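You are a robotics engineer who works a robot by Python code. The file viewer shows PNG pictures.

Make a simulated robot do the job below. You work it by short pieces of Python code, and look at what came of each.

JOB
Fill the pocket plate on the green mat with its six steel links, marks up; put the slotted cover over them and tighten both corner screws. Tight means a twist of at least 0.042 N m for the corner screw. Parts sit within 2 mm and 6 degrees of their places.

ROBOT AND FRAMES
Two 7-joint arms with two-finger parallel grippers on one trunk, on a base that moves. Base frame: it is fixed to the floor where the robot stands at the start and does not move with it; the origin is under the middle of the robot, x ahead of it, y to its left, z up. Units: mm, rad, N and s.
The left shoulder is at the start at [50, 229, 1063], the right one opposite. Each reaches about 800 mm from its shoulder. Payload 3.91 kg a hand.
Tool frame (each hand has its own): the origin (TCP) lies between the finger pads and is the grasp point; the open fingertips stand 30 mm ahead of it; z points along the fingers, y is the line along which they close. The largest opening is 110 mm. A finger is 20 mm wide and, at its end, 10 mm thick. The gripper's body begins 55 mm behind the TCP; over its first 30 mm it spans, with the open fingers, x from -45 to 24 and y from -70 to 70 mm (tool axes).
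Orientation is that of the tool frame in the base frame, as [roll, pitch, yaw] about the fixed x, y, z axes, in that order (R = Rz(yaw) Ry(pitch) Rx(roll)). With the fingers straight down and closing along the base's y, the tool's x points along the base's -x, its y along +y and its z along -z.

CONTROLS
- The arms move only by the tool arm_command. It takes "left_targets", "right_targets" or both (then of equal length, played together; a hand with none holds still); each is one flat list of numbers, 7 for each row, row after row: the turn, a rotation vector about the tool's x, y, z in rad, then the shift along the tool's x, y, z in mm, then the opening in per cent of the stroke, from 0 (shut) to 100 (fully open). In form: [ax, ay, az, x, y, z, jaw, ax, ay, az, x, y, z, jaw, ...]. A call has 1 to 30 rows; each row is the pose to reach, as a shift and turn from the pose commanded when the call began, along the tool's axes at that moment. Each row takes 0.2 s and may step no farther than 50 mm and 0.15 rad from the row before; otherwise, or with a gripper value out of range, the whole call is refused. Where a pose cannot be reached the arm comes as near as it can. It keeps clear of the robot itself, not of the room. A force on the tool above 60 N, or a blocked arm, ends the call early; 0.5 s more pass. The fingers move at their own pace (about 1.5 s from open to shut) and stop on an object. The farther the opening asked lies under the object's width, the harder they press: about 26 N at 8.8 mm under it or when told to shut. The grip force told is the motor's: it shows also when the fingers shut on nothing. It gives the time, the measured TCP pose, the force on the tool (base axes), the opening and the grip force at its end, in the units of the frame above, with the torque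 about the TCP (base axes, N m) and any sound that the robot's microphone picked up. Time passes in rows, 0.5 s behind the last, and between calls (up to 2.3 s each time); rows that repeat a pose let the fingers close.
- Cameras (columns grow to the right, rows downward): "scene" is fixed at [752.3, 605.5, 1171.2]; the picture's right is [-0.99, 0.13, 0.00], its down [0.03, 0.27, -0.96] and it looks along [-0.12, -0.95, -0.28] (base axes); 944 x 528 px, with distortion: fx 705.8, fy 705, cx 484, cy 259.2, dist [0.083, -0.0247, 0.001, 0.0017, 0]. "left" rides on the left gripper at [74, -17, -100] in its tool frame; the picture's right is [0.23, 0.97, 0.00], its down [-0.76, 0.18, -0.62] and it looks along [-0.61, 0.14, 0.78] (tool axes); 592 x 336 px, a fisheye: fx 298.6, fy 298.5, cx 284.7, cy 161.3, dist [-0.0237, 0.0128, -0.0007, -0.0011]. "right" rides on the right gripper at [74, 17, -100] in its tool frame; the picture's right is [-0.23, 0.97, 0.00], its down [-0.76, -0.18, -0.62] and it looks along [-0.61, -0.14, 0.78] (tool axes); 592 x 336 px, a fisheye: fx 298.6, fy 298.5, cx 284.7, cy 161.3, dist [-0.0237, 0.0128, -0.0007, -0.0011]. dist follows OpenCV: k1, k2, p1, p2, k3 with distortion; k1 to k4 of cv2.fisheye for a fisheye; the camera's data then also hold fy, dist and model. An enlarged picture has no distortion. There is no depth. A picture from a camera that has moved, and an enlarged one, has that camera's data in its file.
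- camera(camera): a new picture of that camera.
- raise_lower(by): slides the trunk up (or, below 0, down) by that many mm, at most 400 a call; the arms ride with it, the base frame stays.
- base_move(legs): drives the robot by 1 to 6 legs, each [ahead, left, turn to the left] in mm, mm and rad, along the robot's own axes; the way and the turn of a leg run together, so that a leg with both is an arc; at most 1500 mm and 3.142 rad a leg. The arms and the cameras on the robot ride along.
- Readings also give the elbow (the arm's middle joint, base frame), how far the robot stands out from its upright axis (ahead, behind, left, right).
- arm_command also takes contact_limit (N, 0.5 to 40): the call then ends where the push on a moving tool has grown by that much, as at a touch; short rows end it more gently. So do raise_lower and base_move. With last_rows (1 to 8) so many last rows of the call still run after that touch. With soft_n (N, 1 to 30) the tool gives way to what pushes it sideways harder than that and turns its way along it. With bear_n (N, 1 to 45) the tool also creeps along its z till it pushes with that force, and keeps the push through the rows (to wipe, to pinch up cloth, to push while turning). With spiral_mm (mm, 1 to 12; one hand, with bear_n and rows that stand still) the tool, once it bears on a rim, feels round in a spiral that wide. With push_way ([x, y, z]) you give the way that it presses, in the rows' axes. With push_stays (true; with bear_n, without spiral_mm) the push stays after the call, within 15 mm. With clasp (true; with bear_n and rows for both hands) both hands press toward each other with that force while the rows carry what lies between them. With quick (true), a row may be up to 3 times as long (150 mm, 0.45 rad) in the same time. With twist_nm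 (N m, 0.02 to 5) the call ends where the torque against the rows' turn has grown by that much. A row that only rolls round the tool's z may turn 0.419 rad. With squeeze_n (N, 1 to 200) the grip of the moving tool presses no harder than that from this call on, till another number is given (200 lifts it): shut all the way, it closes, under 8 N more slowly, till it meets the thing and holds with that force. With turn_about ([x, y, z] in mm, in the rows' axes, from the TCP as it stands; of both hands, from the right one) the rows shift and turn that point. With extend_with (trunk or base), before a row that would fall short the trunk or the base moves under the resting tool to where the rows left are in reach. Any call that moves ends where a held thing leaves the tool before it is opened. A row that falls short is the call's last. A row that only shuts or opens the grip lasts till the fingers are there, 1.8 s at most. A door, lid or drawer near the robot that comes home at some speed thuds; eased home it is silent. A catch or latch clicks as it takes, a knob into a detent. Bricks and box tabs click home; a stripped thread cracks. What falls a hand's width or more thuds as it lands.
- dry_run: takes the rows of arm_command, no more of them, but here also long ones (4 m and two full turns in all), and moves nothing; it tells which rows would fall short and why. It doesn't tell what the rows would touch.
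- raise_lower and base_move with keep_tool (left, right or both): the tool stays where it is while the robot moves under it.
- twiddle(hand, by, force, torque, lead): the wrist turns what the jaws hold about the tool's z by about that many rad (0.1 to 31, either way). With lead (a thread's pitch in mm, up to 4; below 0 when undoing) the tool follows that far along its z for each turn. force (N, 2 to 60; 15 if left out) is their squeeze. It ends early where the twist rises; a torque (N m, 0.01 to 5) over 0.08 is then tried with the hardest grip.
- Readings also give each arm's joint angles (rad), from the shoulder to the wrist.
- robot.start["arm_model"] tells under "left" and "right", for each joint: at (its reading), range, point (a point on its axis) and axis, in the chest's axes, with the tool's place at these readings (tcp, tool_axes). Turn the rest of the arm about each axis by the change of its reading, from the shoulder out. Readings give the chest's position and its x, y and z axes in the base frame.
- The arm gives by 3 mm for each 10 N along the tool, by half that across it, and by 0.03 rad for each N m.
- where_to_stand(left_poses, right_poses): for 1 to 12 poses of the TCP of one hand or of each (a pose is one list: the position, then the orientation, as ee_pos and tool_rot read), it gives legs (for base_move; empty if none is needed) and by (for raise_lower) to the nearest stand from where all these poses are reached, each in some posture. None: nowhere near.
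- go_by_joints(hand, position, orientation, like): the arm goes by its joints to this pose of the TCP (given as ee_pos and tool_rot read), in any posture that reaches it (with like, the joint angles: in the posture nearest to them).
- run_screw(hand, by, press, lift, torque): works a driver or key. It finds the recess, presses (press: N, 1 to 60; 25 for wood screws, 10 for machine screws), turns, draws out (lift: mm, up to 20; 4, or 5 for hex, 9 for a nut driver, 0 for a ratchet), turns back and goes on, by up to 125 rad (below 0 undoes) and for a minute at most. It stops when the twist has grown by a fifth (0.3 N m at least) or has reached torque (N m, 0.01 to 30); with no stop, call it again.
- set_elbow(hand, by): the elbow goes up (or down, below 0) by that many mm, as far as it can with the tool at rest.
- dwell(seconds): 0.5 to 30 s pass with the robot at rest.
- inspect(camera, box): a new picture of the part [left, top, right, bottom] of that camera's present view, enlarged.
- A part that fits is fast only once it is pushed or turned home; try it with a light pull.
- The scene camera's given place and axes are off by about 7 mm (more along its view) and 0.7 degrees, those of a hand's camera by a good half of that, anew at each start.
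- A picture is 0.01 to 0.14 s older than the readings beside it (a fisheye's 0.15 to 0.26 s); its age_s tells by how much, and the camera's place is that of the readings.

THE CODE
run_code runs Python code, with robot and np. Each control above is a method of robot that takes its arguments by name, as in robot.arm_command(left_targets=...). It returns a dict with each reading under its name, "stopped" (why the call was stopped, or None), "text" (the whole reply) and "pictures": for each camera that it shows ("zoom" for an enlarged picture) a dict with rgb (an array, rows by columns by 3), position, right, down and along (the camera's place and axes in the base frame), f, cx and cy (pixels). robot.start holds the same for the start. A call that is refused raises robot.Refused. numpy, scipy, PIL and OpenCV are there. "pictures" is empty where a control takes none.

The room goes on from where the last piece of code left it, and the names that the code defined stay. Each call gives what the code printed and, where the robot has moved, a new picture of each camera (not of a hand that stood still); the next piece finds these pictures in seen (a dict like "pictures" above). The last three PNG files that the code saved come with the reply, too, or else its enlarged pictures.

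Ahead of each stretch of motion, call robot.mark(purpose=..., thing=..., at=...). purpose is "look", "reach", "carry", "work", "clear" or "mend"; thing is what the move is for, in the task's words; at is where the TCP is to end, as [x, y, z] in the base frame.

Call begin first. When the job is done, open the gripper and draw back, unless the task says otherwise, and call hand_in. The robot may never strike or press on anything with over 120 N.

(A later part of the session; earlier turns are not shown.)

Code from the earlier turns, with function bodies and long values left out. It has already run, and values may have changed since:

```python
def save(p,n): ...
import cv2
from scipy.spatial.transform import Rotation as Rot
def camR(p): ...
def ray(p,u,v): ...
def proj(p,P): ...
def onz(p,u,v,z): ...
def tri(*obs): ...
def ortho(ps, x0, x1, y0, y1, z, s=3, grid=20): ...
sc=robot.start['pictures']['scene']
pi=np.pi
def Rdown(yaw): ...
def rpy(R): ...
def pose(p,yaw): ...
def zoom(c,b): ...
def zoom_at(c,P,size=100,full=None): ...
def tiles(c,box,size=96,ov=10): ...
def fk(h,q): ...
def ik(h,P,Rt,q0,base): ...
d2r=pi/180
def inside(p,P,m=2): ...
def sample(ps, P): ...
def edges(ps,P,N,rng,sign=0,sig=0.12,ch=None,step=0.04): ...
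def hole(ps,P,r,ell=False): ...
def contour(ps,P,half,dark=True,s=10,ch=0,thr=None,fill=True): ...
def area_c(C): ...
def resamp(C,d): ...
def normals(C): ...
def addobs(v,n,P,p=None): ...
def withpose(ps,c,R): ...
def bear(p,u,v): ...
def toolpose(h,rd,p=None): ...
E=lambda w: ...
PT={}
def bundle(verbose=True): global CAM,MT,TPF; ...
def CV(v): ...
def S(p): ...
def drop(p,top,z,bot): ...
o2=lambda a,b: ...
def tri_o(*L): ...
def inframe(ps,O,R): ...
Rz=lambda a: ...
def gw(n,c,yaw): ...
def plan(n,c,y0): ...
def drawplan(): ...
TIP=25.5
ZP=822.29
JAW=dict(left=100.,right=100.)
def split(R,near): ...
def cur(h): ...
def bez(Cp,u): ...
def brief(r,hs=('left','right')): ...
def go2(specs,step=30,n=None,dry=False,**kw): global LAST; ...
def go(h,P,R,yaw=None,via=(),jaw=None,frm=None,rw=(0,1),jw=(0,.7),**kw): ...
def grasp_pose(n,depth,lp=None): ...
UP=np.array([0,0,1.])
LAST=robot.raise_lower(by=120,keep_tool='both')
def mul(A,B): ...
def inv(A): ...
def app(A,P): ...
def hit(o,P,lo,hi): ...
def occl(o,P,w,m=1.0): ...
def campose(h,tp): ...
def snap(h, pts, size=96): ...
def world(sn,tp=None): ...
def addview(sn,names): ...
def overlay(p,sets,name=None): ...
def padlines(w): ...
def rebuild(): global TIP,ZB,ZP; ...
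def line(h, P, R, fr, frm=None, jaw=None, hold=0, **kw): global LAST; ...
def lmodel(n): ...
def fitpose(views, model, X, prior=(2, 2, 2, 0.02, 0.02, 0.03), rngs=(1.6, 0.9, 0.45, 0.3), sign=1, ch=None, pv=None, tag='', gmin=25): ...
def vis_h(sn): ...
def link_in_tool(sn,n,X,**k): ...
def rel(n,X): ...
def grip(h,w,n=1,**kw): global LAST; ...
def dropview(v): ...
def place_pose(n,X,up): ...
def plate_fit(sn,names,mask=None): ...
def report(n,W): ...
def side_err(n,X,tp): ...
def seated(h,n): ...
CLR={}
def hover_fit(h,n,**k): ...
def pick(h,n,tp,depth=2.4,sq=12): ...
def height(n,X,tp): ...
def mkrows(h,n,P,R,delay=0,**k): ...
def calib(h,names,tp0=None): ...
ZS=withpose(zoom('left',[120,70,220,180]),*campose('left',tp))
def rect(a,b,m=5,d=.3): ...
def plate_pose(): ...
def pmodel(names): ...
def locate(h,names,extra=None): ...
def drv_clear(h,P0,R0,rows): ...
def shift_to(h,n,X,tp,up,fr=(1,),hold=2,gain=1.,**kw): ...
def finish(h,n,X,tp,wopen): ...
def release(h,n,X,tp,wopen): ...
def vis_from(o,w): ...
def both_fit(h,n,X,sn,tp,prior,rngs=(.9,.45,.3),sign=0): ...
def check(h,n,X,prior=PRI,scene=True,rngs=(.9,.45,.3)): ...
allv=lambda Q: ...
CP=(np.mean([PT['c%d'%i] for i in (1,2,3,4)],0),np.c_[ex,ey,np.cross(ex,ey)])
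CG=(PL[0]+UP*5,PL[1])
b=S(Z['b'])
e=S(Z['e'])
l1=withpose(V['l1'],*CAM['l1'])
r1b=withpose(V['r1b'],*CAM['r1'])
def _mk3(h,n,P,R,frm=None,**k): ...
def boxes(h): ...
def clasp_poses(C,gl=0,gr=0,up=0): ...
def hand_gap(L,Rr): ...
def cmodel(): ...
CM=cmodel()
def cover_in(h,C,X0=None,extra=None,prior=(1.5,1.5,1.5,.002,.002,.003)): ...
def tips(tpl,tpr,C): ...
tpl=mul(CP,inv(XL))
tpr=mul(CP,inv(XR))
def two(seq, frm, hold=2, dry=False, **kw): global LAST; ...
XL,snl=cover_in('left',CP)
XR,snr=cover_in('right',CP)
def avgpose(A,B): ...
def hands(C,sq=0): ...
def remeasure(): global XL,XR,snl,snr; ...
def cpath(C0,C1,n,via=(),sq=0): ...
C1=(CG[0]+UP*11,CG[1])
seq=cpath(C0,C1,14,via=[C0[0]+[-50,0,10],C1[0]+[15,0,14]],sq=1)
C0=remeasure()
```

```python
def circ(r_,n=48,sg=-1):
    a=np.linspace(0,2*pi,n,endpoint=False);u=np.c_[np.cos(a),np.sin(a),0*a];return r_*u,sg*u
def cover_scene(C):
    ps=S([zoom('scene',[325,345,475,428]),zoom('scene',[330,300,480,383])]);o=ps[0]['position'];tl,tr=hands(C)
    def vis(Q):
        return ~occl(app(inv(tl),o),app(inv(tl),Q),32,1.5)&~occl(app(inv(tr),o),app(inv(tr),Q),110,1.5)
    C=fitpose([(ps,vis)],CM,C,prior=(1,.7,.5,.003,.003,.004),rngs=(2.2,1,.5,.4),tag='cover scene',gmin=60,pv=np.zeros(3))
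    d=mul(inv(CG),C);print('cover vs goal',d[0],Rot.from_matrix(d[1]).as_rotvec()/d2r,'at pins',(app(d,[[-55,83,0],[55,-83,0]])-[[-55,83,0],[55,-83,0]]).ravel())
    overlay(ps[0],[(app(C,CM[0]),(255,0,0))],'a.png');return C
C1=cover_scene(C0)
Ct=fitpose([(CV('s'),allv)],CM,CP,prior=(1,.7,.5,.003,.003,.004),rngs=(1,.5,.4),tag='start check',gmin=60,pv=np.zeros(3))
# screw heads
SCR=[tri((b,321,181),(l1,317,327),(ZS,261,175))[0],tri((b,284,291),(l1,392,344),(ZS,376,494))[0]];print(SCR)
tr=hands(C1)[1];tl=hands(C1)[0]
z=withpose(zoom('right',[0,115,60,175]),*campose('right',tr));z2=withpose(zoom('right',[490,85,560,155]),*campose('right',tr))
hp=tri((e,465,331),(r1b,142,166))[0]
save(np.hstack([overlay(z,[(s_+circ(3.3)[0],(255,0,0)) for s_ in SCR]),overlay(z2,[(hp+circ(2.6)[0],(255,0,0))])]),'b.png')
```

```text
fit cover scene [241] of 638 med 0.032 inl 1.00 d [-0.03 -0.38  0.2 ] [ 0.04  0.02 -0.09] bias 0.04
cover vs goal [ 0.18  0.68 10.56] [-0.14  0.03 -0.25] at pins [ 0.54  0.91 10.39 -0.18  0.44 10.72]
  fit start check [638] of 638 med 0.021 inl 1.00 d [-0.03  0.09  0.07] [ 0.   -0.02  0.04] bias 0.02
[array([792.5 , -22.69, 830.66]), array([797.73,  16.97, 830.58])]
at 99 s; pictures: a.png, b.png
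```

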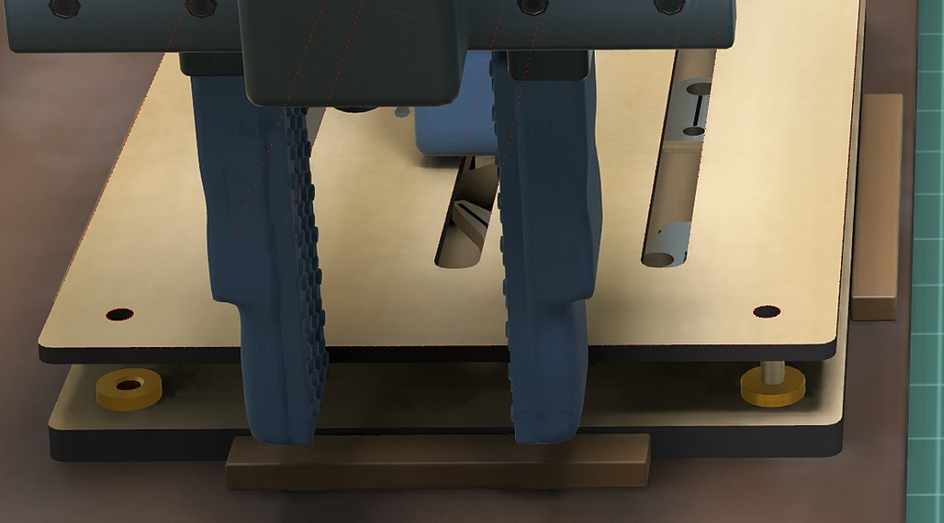

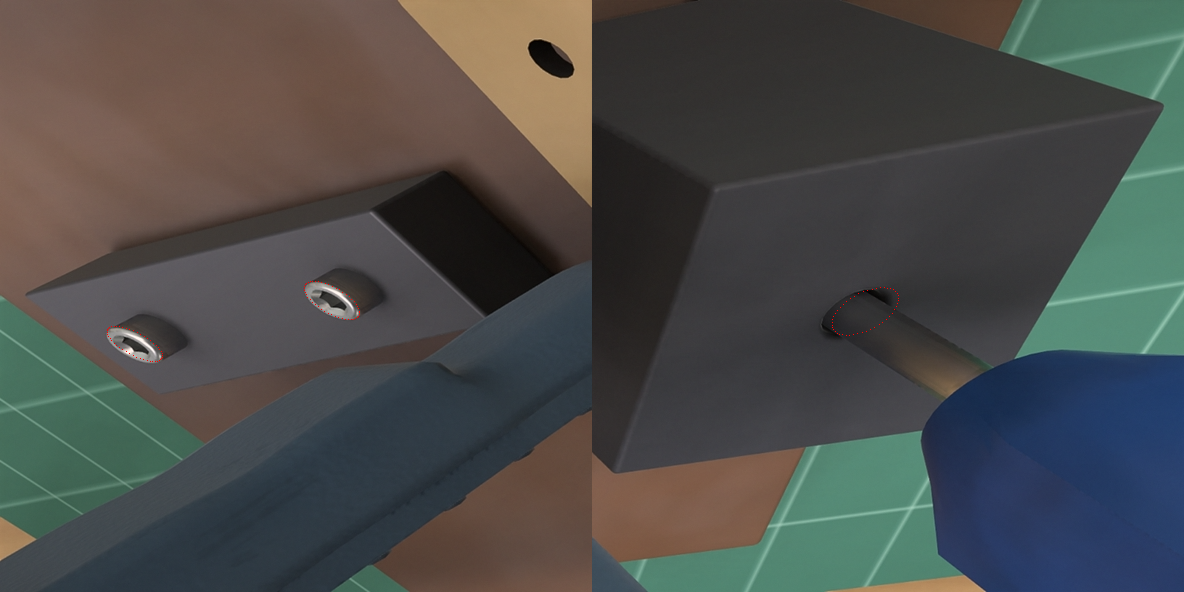

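```python
C0=C1;C1=(CG[0]+UP*5.8+CG[1]@[0,.15,0],CG[1])
two(cpath(C0,C1,4),hands(C0),hold=2)
C0=cover_scene(remeasure())
def pinviews(C):
    tl,tr=hands(C);ims=[]
    for h,t,q in (('left',tl,[-55,83,0]),('right',tr,[55,-83,0])):
        z=withpose(zoom_at(h,app(C,q),50),*campose(h,t));ims.append(cv2.resize(z['rgb'],None,fx=1,fy=1))
    save(np.hstack(ims),'b.png')
pinviews(C0)
```

```text
t 100.3 stopped: None chest z 1182.7
  left [756.0, -63.7, 850.7] yaw 82.94 tilt [-10.     1.27] F [1.7, 8.2, -1.2] M [0.26, -0.03, 0.02] w 31.9 0.0 q [1.187, 0.7, -1.614, 1.993, -1.916, 1.26, -0.253] el [704.6, 263.7, 1086.3]
  right [737.0, -213.0, 857.7] yaw -187.56 tilt [ 3.11 -0.35] F [-0.8, -9.3, 0.9] M [-0.25, 0.05, 0.04] w 110.1 0.1 q [1.091, 0.487, -1.478, 1.909, -2.004, 1.527, 1.41] el [631.1, -503.5, 1055.1]
['left_mean force: [1.82, 8.44, -0.63]', 'right_mean force: [-1.57, -8.1, -0.01]']
  fit cover left [195] of 638 med 0.002 inl 0.99 d [ 0.53 -0.01  0.25] [-0.15  0.05  0.3 ] bias 0.01
  fit cover right [437] of 638 med 0.020 inl 1.00 d [-0.02  0.01  0.06] [ 0.02 -0.07  0.03] bias 0.03
  left tips [-19.52  94.63  -5.49  22.48  94.57  -5.44]  right pad [ 10.1  -94.7   -4.34  -9.89 -94.49  -4.31] inner [ 1.26 15.22  1.89]
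cover vs goal [-0.04  0.22  5.65] [-0.02  0.07  0.33]
  fit cover scene [209] of 638 med 0.046 inl 0.75 d [-0.86  1.37  0.99] [ 0.14  0.18 -0.39] bias -0.11
cover vs goal [-0.91  1.59  6.65] [ 0.12  0.24 -0.06] at pins [-0.81  1.65  7.05 -1.    1.53  6.24]
at 100 s; pictures: scene, right, left, a.png, b.png
```

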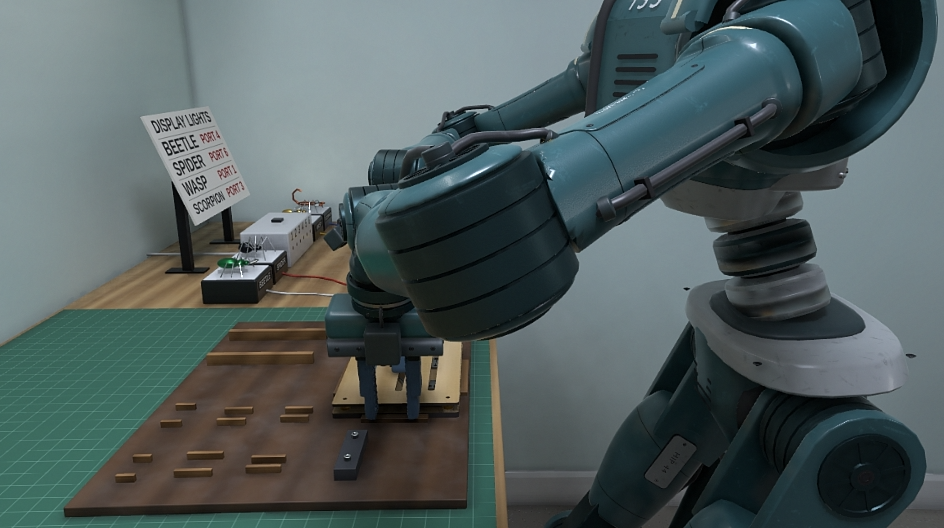

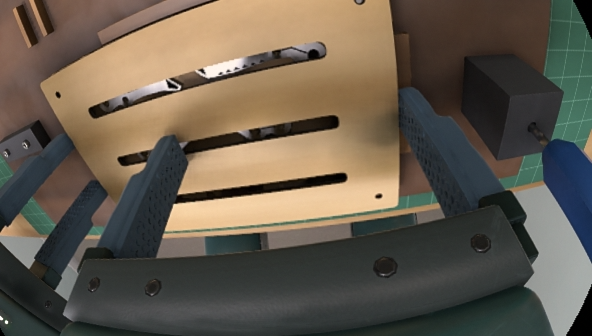

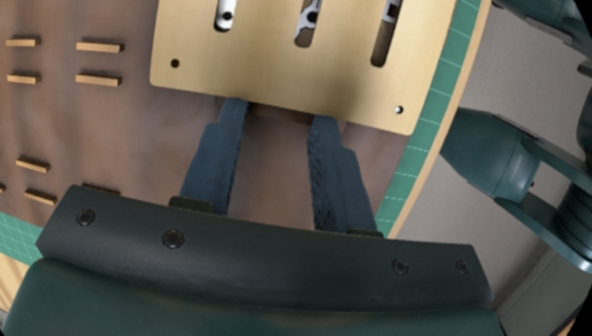

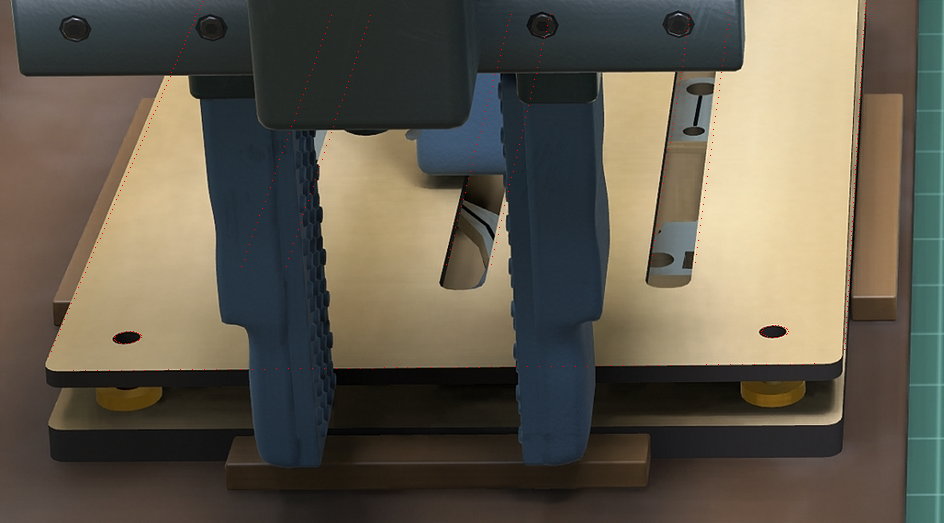

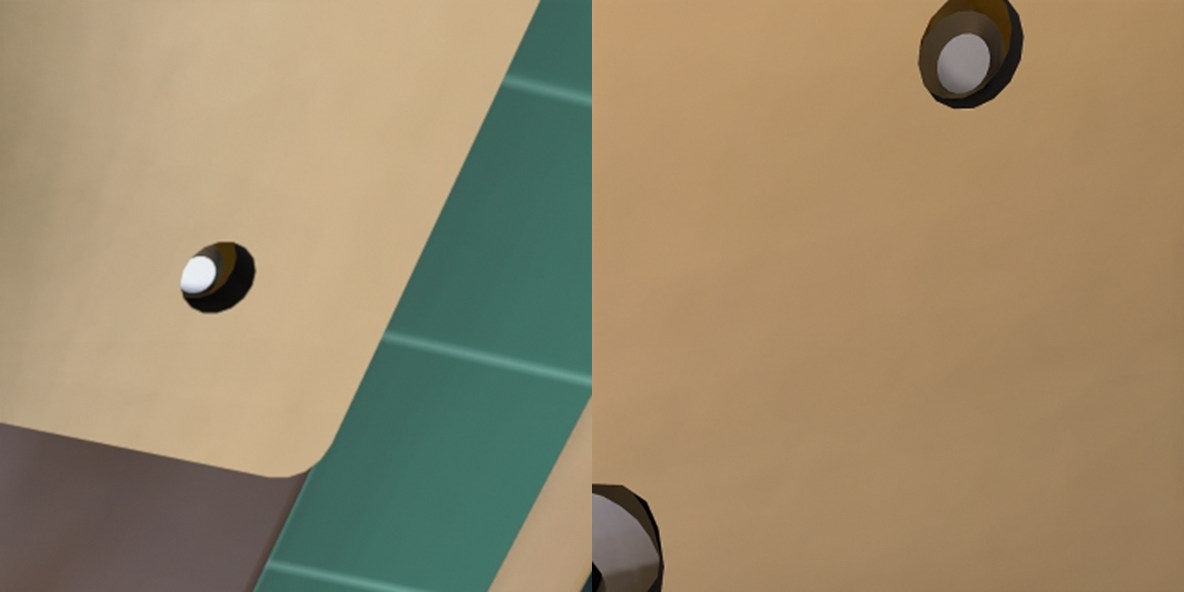

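```python
tl,tr=hands(C0)
for h,t,q,uv in (('left',tl,[-55,83,0],(198,275)),('right',tr,[55,-83,0],(963-592,63))):
    z=withpose(zoom_at(h,app(C0,q),50),*campose(h,inv(XL if h=='left' else XR)))
    print(h,[onz(z,*uv,zz)-q for zz in (-2.5,-3,-3.5)],hole([z],q,2.25))
```

```text
left [array([-0.02,  0.75, -2.5 ]), array([-0.28,  0.86, -3.  ]), array([-0.54,  0.97, -3.5 ])] (array([-55.  ,  83.08,   0.  ]), np.float64(2.3221150506998467), np.float64(0.019811074572259713))
right [array([-0.89, -0.09, -2.5 ]), array([-0.98, -0.17, -3.  ]), array([-1.06, -0.24, -3.5 ])] (array([ 54.98, -83.07,   0.  ]), np.float64(2.341378486552853), np.float64(0.01543068104438558))
at 100 s; pictures: 692_zoom.png, 694_zoom.png
```

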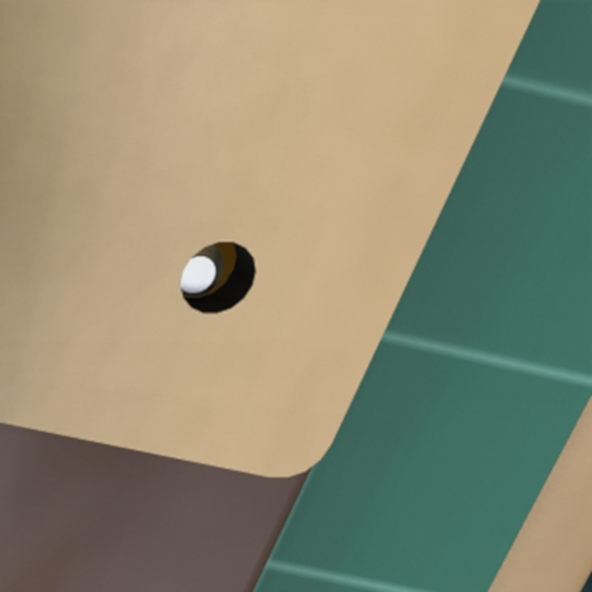

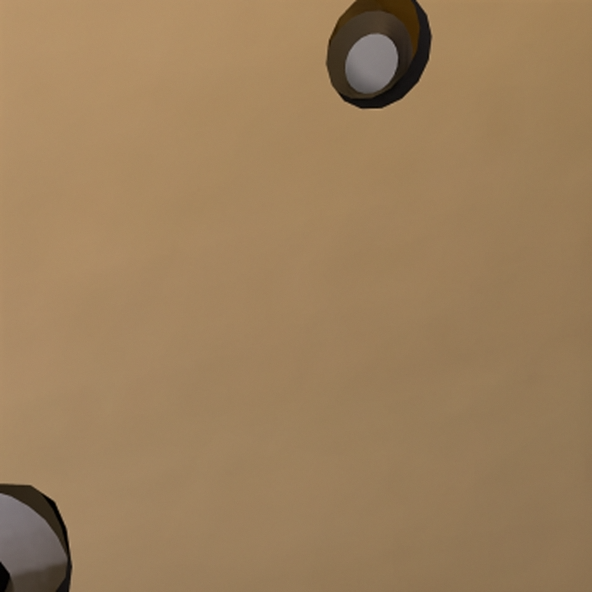

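```python
C0=mul(CG,(np.array([.5,-.3,5.8]),Rz(.0042)))
seq=[hands(mul(CG,(np.array([.5,-.3,0])*a_+UP*u,Rz(.0042*a_)))) for a_,u in [(.4,5.6),(0,5),(0,4),(0,3),(0,2.3)]]
two(seq,hands(C0),hold=2)
C0=remeasure();pinviews(C0);save(zoom('scene',[325,345,475,428]),'a.png')
```

```text
t 101.8 stopped: None chest z 1182.7
  left [756.1, -63.9, 847.9] yaw 82.82 tilt [-10.     1.29] F [2.0, 9.0, -0.7] M [0.26, -0.02, -0.02] w 31.9 0.0 q [1.182, 0.696, -1.618, 1.984, -1.922, 1.255, -0.26] el [704.8, 256.8, 1085.2]
  right [736.8, -212.7, 854.0] yaw -187.51 tilt [ 2.99 -0.34] F [-1.8, -8.6, 0.4] M [-0.27, 0.03, 0.02] w 110.1 0.4 q [1.084, 0.485, -1.484, 1.906, -2.014, 1.522, 1.41] el [631.1, -505.4, 1054.4]
['left_mean force: [1.27, 9.15, -0.24]', 'right_mean force: [-1.2, -9.9, 0.32]']
  fit cover left [201] of 638 med 0.008 inl 1.00 d [-0.47  0.03  0.07] [-0.02  0.   -0.29] bias 0.02
  fit cover right [441] of 638 med 0.020 inl 1.00 d [ 0.7  -0.03  0.1 ] [ 0.08  0.   -0.44] bias 0.03
  left tips [-19.54  94.51  -5.52  22.46  94.66  -5.48]  right pad [ 10.12 -94.6   -4.31  -9.88 -94.54  -4.29] inner [ 0.44 15.26  1.76]
cover vs goal [-0.41  0.36  2.54] [-0.02  0.1  -0.1 ]
at 102 s; pictures: scene, right, left, b.png, a.png
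```

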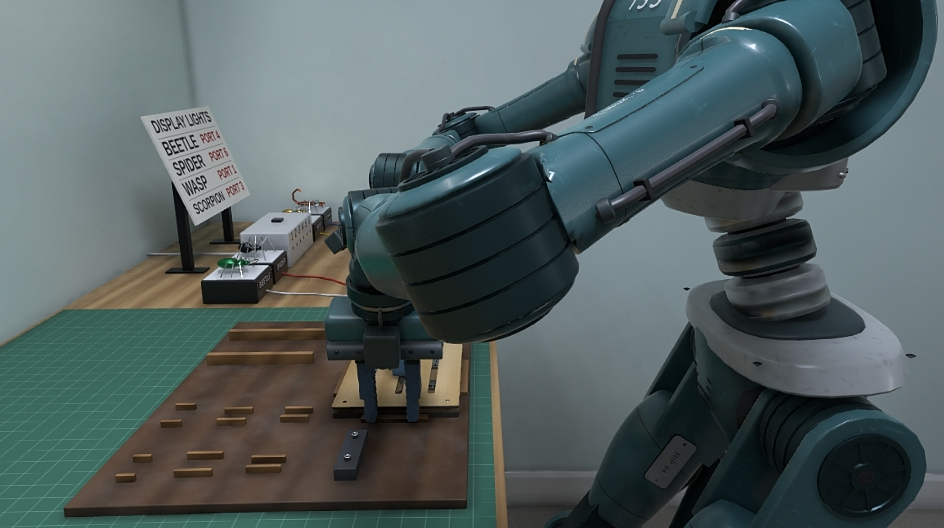

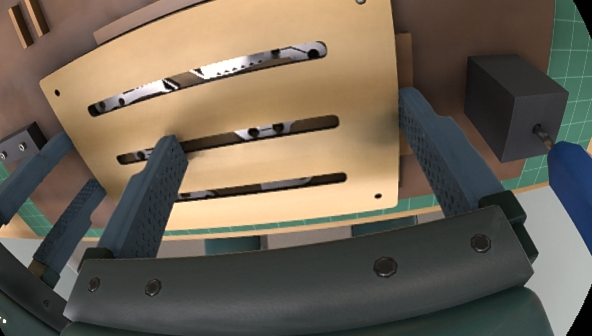

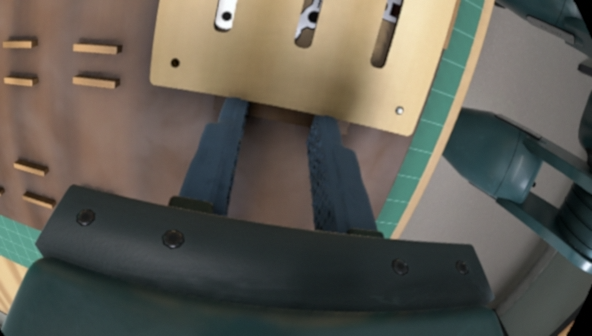

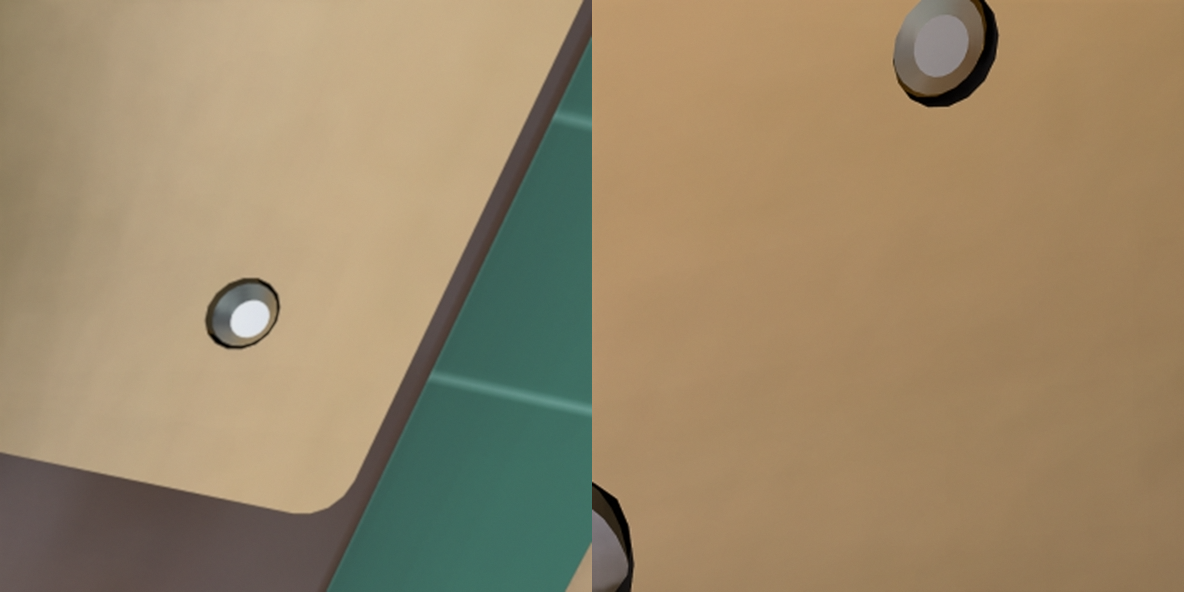

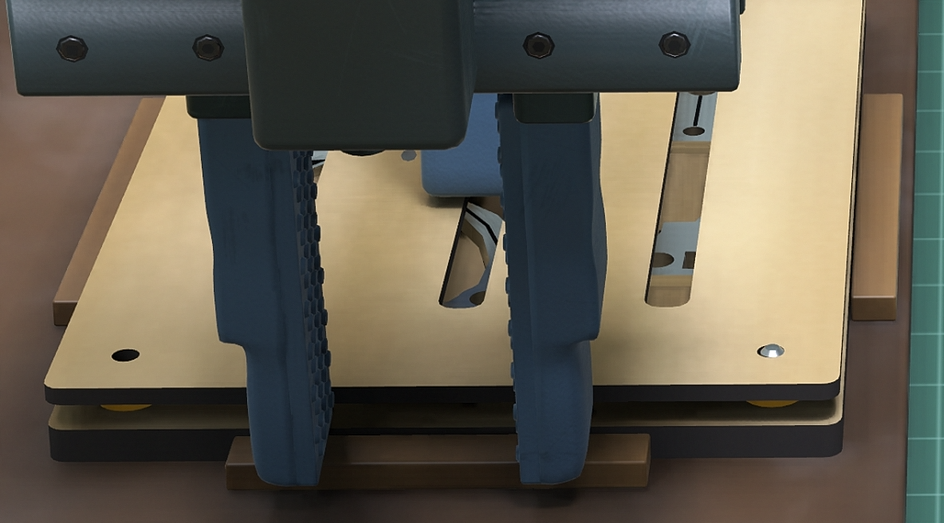

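```python
C0=(CG[0]+UP*2.4,CG[1])
seq=[hands((CG[0]+UP*u,CG[1]),s_) for u,s_ in [(1.6,0),(1.2,-2),(1.2,-6),(1.2,-10),(1.3,-13),(1.5,-15)]]
robot.mark(purpose='clear',thing='slotted cover',at=seq[-1][0][0].tolist())
two(seq,hands(C0),hold=2)
zs=S(zoom('scene',[325,345,475,428]));overlay(zs,[(app(CG,CM[0]),(255,0,0))],'a.png')
XL,snl=cover_in('left',CG);XR,snr=cover_in('right',CG);tips(inv(XL),inv(XR),(np.zeros(3),np.eye(3)));pinviews(CG)
```

```text
t 103.5 stopped: None chest z 1182.7
  left [756.6, -60.0, 848.8] yaw 82.66 tilt [-10.8    1.36] F [-0.5, 0.2, -0.1] M [0.0, 0.02, -0.02] w 31.9 0.1 q [1.176, 0.717, -1.614, 1.991, -1.918, 1.239, -0.276] el [704.3, 266.7, 1086.4]
  right [735.8, -216.9, 854.2] yaw -187.39 tilt [ 4.   -0.58] F [0.2, 0.2, 0.4] M [0.02, -0.03, 0.0] w 110.1 0.0 q [1.079, 0.506, -1.478, 1.92, -2.012, 1.506, 1.4] el [628.0, -509.4, 1052.7]
['left_mean force: [-0.37, 0.62, -0.13]', 'right_mean force: [0.15, -0.18, 0.22]']
  fit cover left [194] of 638 med 0.004 inl 0.98 d [-0.21  0.35  0.69] [0.05 0.04 0.05] bias 0.01
  fit cover right [464] of 638 med 0.021 inl 0.99 d [-1.47 -0.84  0.6 ] [0.03 0.06 0.08] bias 0.03
  left tips [-19.36  98.3   -3.41  22.64  98.33  -3.4 ]  right pad [ 10.52 -97.33  -2.97  -9.48 -97.26  -2.97] inner [ 0.93 12.44  4.7 ]
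at 104 s; pictures: scene, right, left, a.png, b.png
```

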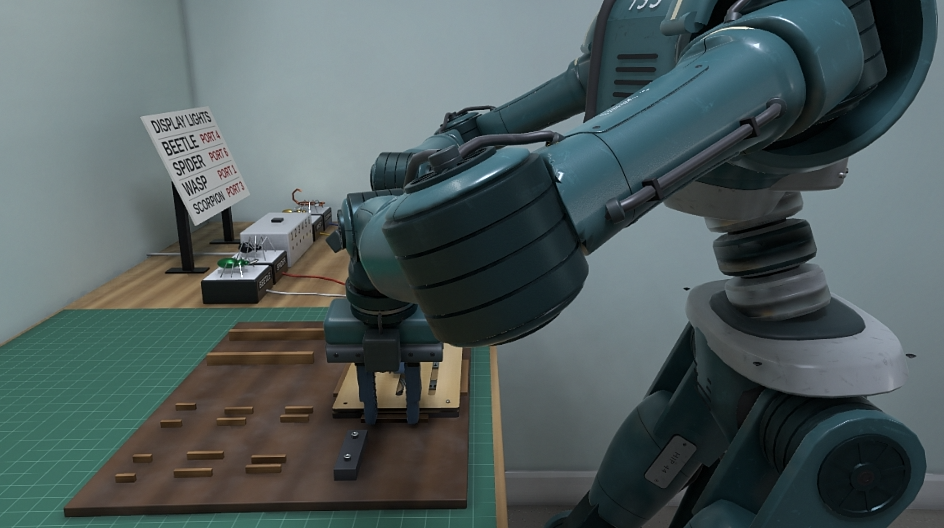

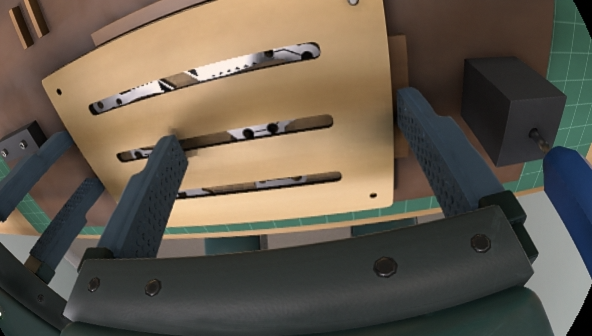

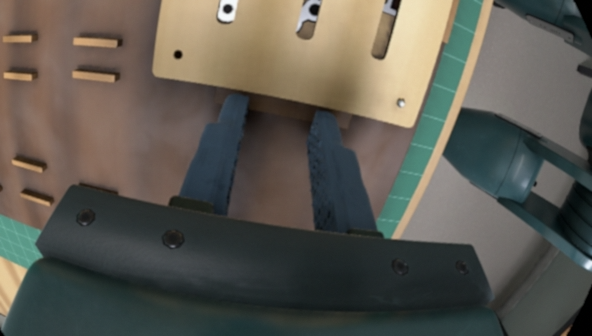

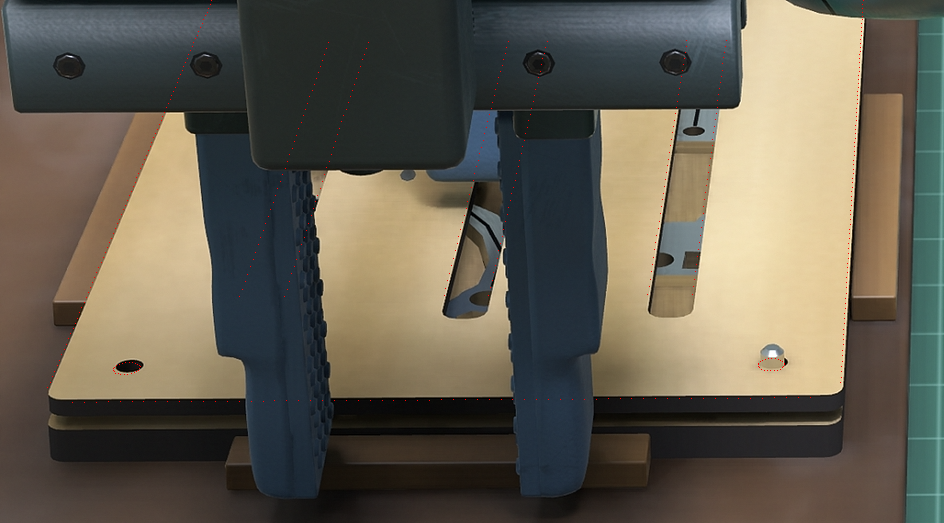

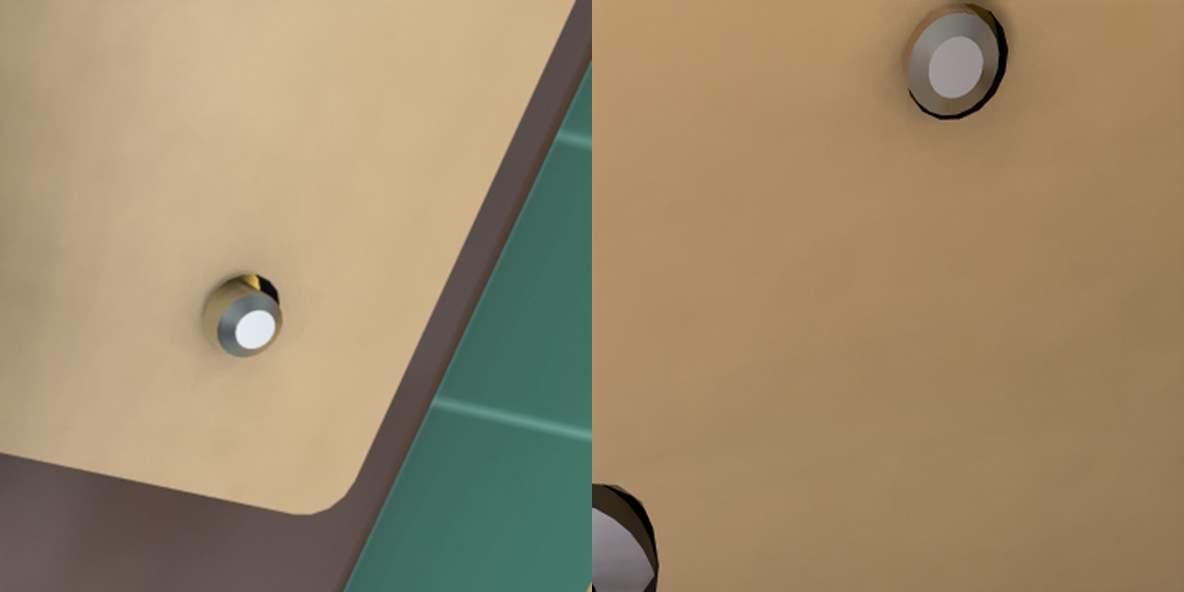

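```python
tl=mul(CG,inv(XL));tr=mul(CG,inv(XR))
P=SCR[0]+UP*(TIP+7);R=Rdown(94*d2r)
sp=dict(left=dict(P=P,R=R,yaw=94*d2r,via=[tl[0]+[0,8,45],P+UP*25],jaw=15,jw=(.25,1),rw=(.35,.95),frm=tl),right=dict(P=[860,-410,1000],R=Rdown(-187*d2r),yaw=-187*d2r,via=[tr[0]+[5,0,45],[850,-215,900],[870,-260,1000]],frm=tr,delay=2))
rw={h:mkrows(h,18,**s)[0] for h,s in sp.items()}
ps_=[[mul(f,(rw[h][i,3:6],E(rw[h][i,:3]))) for h,f in (('left',tl),('right',tr))] for i in range(18)]
print(np.array([hand_gap(*p) for p in ps_]),CLR);print(np.array([np.r_[p[0][0],p[1][0]] for p in ps_]))
```

```text
[ 24.7  26.6  27.7  25.8  22.6  26.6  32.8  47.3  67.9  92.4 120.9 150.1 178.7 202.  216.5 221.3 221.3 221.3] {'right': np.float64(19.65089532396199), 'left': np.float64(177.77679990619464)}
[[ 757.15  -60.14  848.34  736.15 -216.53  853.88]
 [ 757.25  -59.51  851.43  736.15 -216.53  853.88]
 [ 757.69  -58.23  856.51  737.14 -216.53  858.61]
 [ 758.76  -56.27  862.41  744.63 -216.67  870.91]
 [ 760.47  -53.8   867.96  763.29 -218.18  886.16]
 [ 762.9   -50.81  872.95  787.18 -222.92  901.94]
 [ 766.04  -47.31  877.15  809.6  -231.65  918.14]
 [ 769.83  -43.39  880.3   828.74 -245.09  935.26]
 [ 774.12  -39.18  882.2   843.39 -263.33  952.35]
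 [ 778.7   -34.88  882.65  853.27 -285.68  967.94]
 [ 783.27  -30.72  881.5   858.98 -311.02  980.84]
 [ 787.45  -27.03  878.6   861.55 -338.27  990.45]
 [ 790.65  -24.26  873.97  861.93 -366.62  996.67]
 [ 792.15  -22.98  869.11  861.13 -390.64  999.36]
 [ 792.48  -22.7   865.99  860.32 -405.13  999.96]
 [ 792.5   -22.69  864.94  860.   -409.96 1000.  ]
 [ 792.5   -22.69  864.93  860.   -410.   1000.  ]
 [ 792.5   -22.69  864.93  860.   -410.   1000.  ]]
at 104 s; pictures: none, as the robot has not moved
```

```python
robot.mark(purpose='reach',thing='corner screw',at=(SCR[0]+UP*(TIP-2.6)).tolist())
go2(sp,n=18)
def loc_cover(h='left'):
    X,sn=cover_in(h,CF);return mul(CF,inv(X))
ps=S([zoom('scene',[325,335,475,418])])
CF=CG
tp=loc_cover();print(app(inv(tp),SCR[0])-[0,0,TIP])
z=withpose(zoom_at('left',SCR[0],70),*campose('left',tp));overlay(z,[(SCR[0]+circ(3.2)[0],(255,0,0))],'a.png')
overlay(ps[0],[(app(CG,CM[0]),(255,0,0))],'b.png')
```

```text
t 107.3 stopped: None chest z 1182.7
  left [791.9, -22.0, 865.4] yaw 93.77 tilt [ 0.01 -0.15] F [-0.3, 0.3, 0.9] M [0.02, 0.01, 0.0] w 14.5 0.0 q [1.257, 0.71, -1.609, 1.922, -1.885, 1.426, -0.143] el [712.2, 263.0, 1105.0]
  right [856.6, -410.2, 1000.8] yaw -187.33 tilt [-0.04 -0.05] F [0.6, -0.8, 0.3] M [0.0, 0.01, 0.03] w 110.1 0.1 q [1.382, 0.745, -1.267, 1.545, -1.716, 1.742, 0.77] el [606.3, -569.8, 1142.4]
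  fit cover left [137] of 638 med 0.016 inl 1.00 d [-0.63 -0.21  0.76] [ 0.03  0.02 -0.03] bias -0.02
[ 0.4  -0.25  7.16]
at 107 s; pictures: scene, right, left, a.png, b.png
```

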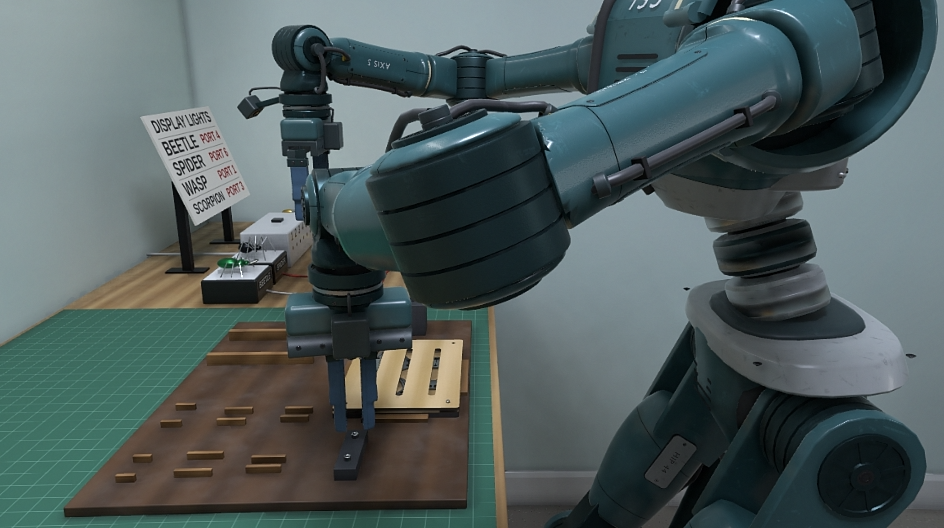

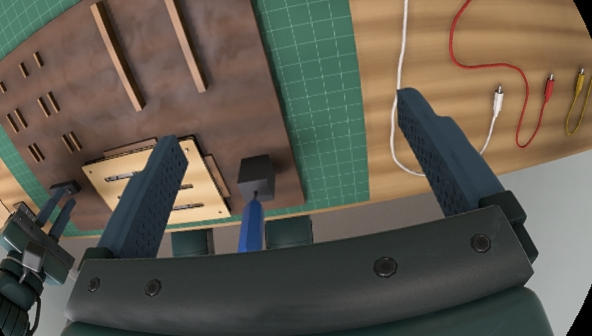

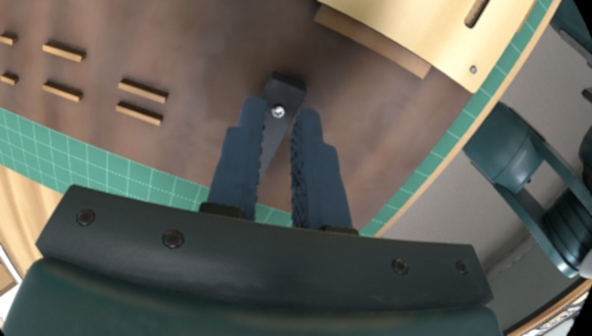

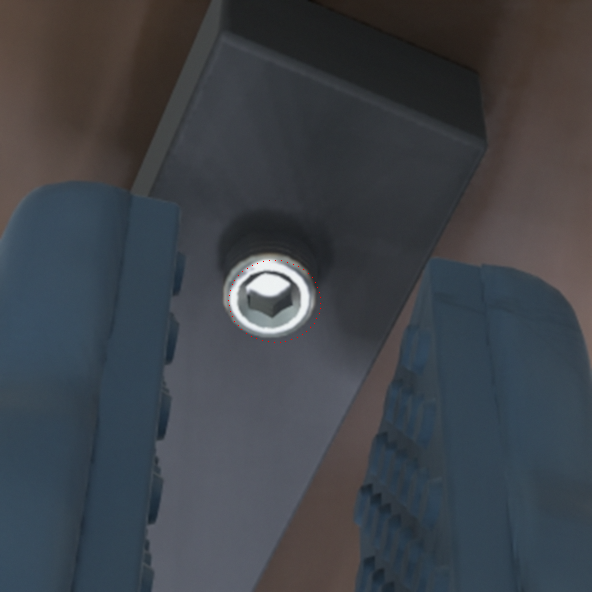

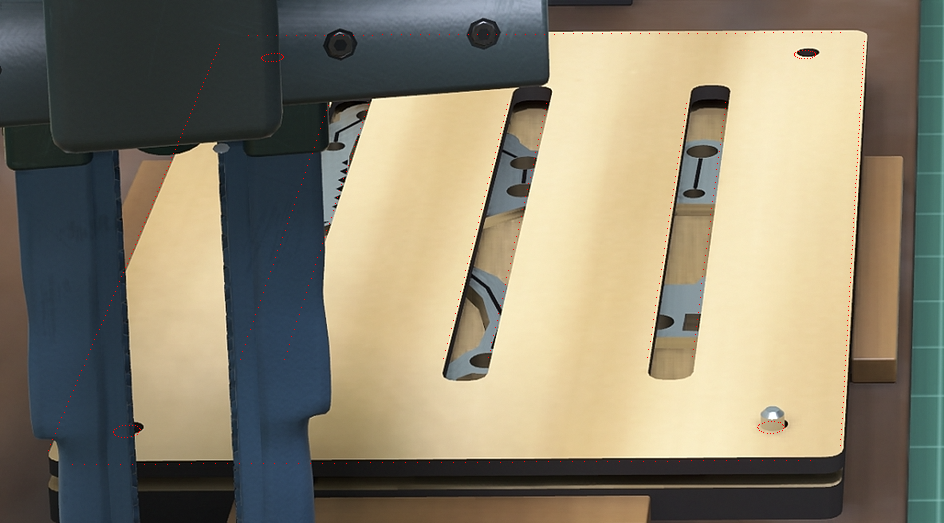

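```python
o=ps[0]['position']
CF=fitpose([(ps,lambda Q:~occl(app(inv(tp),o),app(inv(tp),Q),14.5,2))],CM,CG,prior=(.3,.3,.5,.002,.002,.004),rngs=(.8,.5,.4),tag='cover',gmin=60,pv=np.zeros(3))
print('spacer',drop(b,(272,67),ZP,(272,56)))
tp=loc_cover();print(app(inv(tp),SCR[0])-[0,0,TIP])
zt=withpose(z,*MT['left']);q=onz(zt,269.5,295.5,app(inv(tp),SCR[0])[2]);print(q-[0,0,TIP])
P=app(tp,q)+UP*(TIP-2.6)
line('left',P,tp[1],[.3,.65,.9,1],frm=tp,contact_limit=4,hold=2)
tp=loc_cover();print(app(inv(tp),SCR[0])-[0,0,TIP])
z=withpose(zoom('left',[240,80,320,160]),*MT['left']);dz=app(inv(tp),SCR[0])[2];overlay(z,[(circ(3.2)[0]+[0,0,dz],(255,0,0))],'a.png')
save(zoom_at('scene',SCR[0],70,S(sc)),'b.png')
```

```text
fit cover [322] of 638 med 0.016 inl 0.99 d [-0.62 -0.02  0.54] [ 0.02 -0.01 -0.01] bias 0.03
spacer (array([805.99, -91.25, 820.81]), np.float64(823.409150019401))
  fit cover left [140] of 638 med 0.016 inl 0.99 d [ 0.03 -0.2   0.29] [ 0.01  0.01 -0.02] bias -0.02
[ 0.51 -0.88  7.67]
[ 0.5  -0.63  7.67]
t 108.6 stopped: None chest z 1182.7
  left [792.1, -22.7, 855.5] yaw 93.77 tilt [ 0.01 -0.15] F [0.2, 0.6, 0.5] M [0.0, 0.0, 0.01] w 14.5 0.0 q [1.237, 0.703, -1.62, 1.902, -1.904, 1.407, -0.148] el [710.0, 260.5, 1100.2]
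  fit cover left [138] of 638 med 0.016 inl 0.99 d [ 0.14 -0.15  0.85] [0.01 0.02 0.02] bias -0.02
[ 0.29 -0.26 -3.15]
at 109 s; pictures: scene, left, a.png, b.png
```

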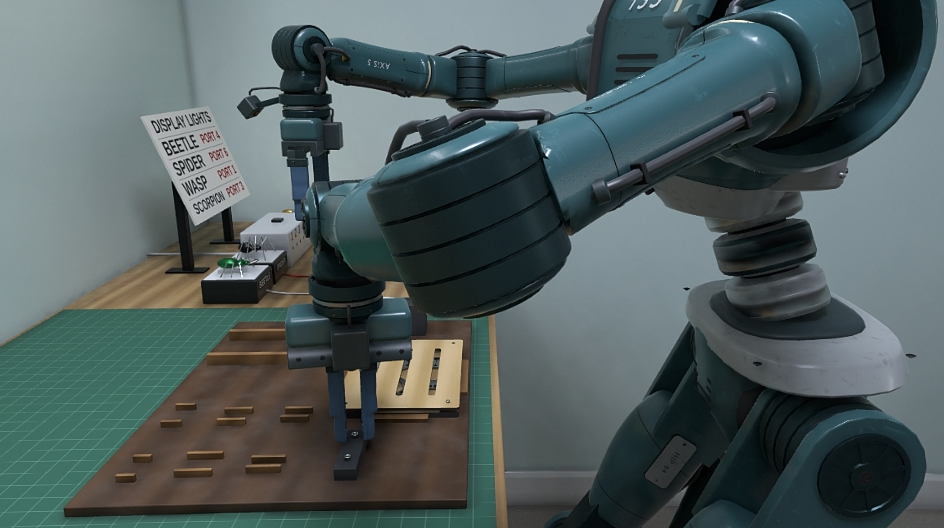

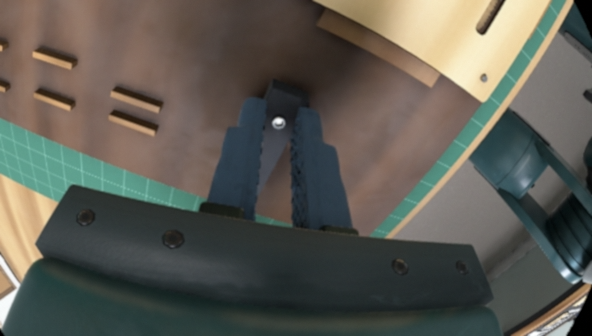

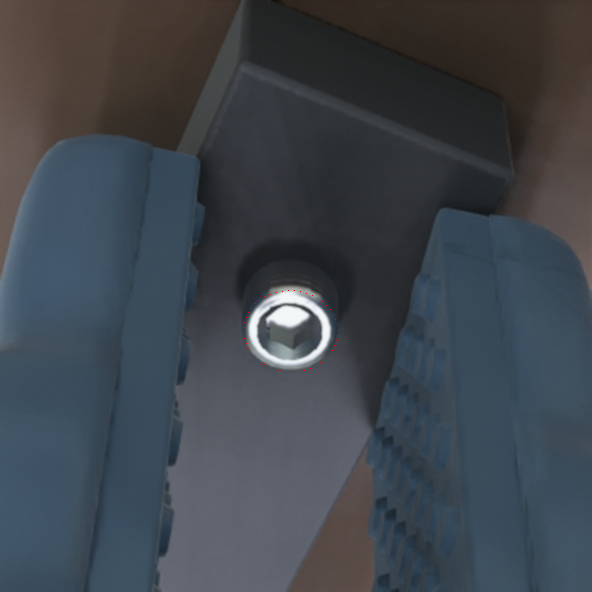

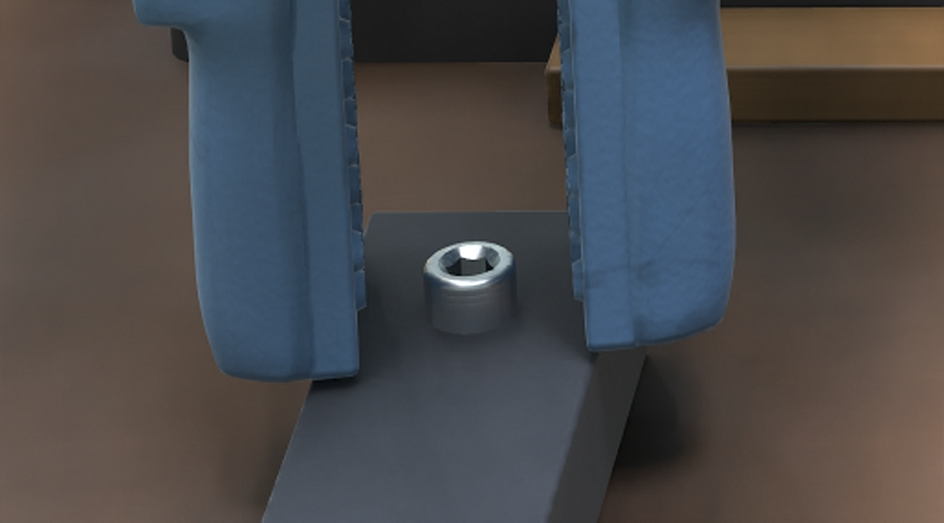

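```python
grip('left',0,n=2,squeeze_n=14)
ZC=CF[0][2];CF=(CF[0]+CF[1]@[.25,0,0],CF[1])
H1=np.r_[PT['n1'][:2],ZC];H2=np.r_[PT['n2'][:2],ZC]
P=H1+UP*(TIP+16)
robot.mark(purpose='carry',thing='corner screw',at=(H1+UP*(TIP+6)).tolist())
go('left',P,Rdown(94*d2r),via=[tp[0]+UP*30,tp[0]+UP*45,P+UP*25],frm=tp,step=14)
tp=loc_cover();print(app(inv(tp),H1)-[0,0,TIP])
def screw_views(H):
    global zh,zs
    zh=withpose(zoom('left',[240,70,320,150]),*MT['left']);zs=S(zoom_at('scene',H+UP*8,60,S(sc)))
    overlay(zh,[(circ(3.1)[0]+[0,0,dz],(255,0,0)),(app(inv(tp),H+circ(2.33)[0]),(0,255,0))],'a.png')
    overlay(zs,[(app(tp,np.c_[np.zeros((30,2)),np.linspace(dz,dz+16,30)]),(255,0,0)),(app(tp,circ(3.1)[0]+[0,0,dz]),(255,0,0)),(H+circ(2.33)[0],(0,255,0))],'b.png')
screw_views(H1)
```

```text
t 110.0 stopped: None chest z 1182.7
  left [792.0, -22.7, 855.4] yaw 93.77 tilt [ 0.01 -0.15] F [0.2, 0.0, 0.1] M [-0.01, 0.01, -0.01] w 5.9 13.3 q [1.237, 0.703, -1.62, 1.902, -1.904, 1.407, -0.148] el [710.0, 260.5, 1100.2]
t 112.7 stopped: None chest z 1182.9
  left [806.9, -98.0, 869.2] yaw 94.29 tilt [ 0.12 -0.08] F [0.1, 0.2, -2.0] M [-0.03, -0.02, 0.0] w 5.9 13.8 q [1.281, 0.463, -1.607, 1.733, -1.857, 1.452, -0.08] el [739.5, 191.9, 1101.0]
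  fit cover left [487] of 638 med 0.036 inl 0.98 d [-0.2  -0.01 -0.66] [0.01 0.11 0.05] bias -0.03
[-0.68  0.76 16.03]
at 113 s; pictures: scene, left, a.png, b.png
```

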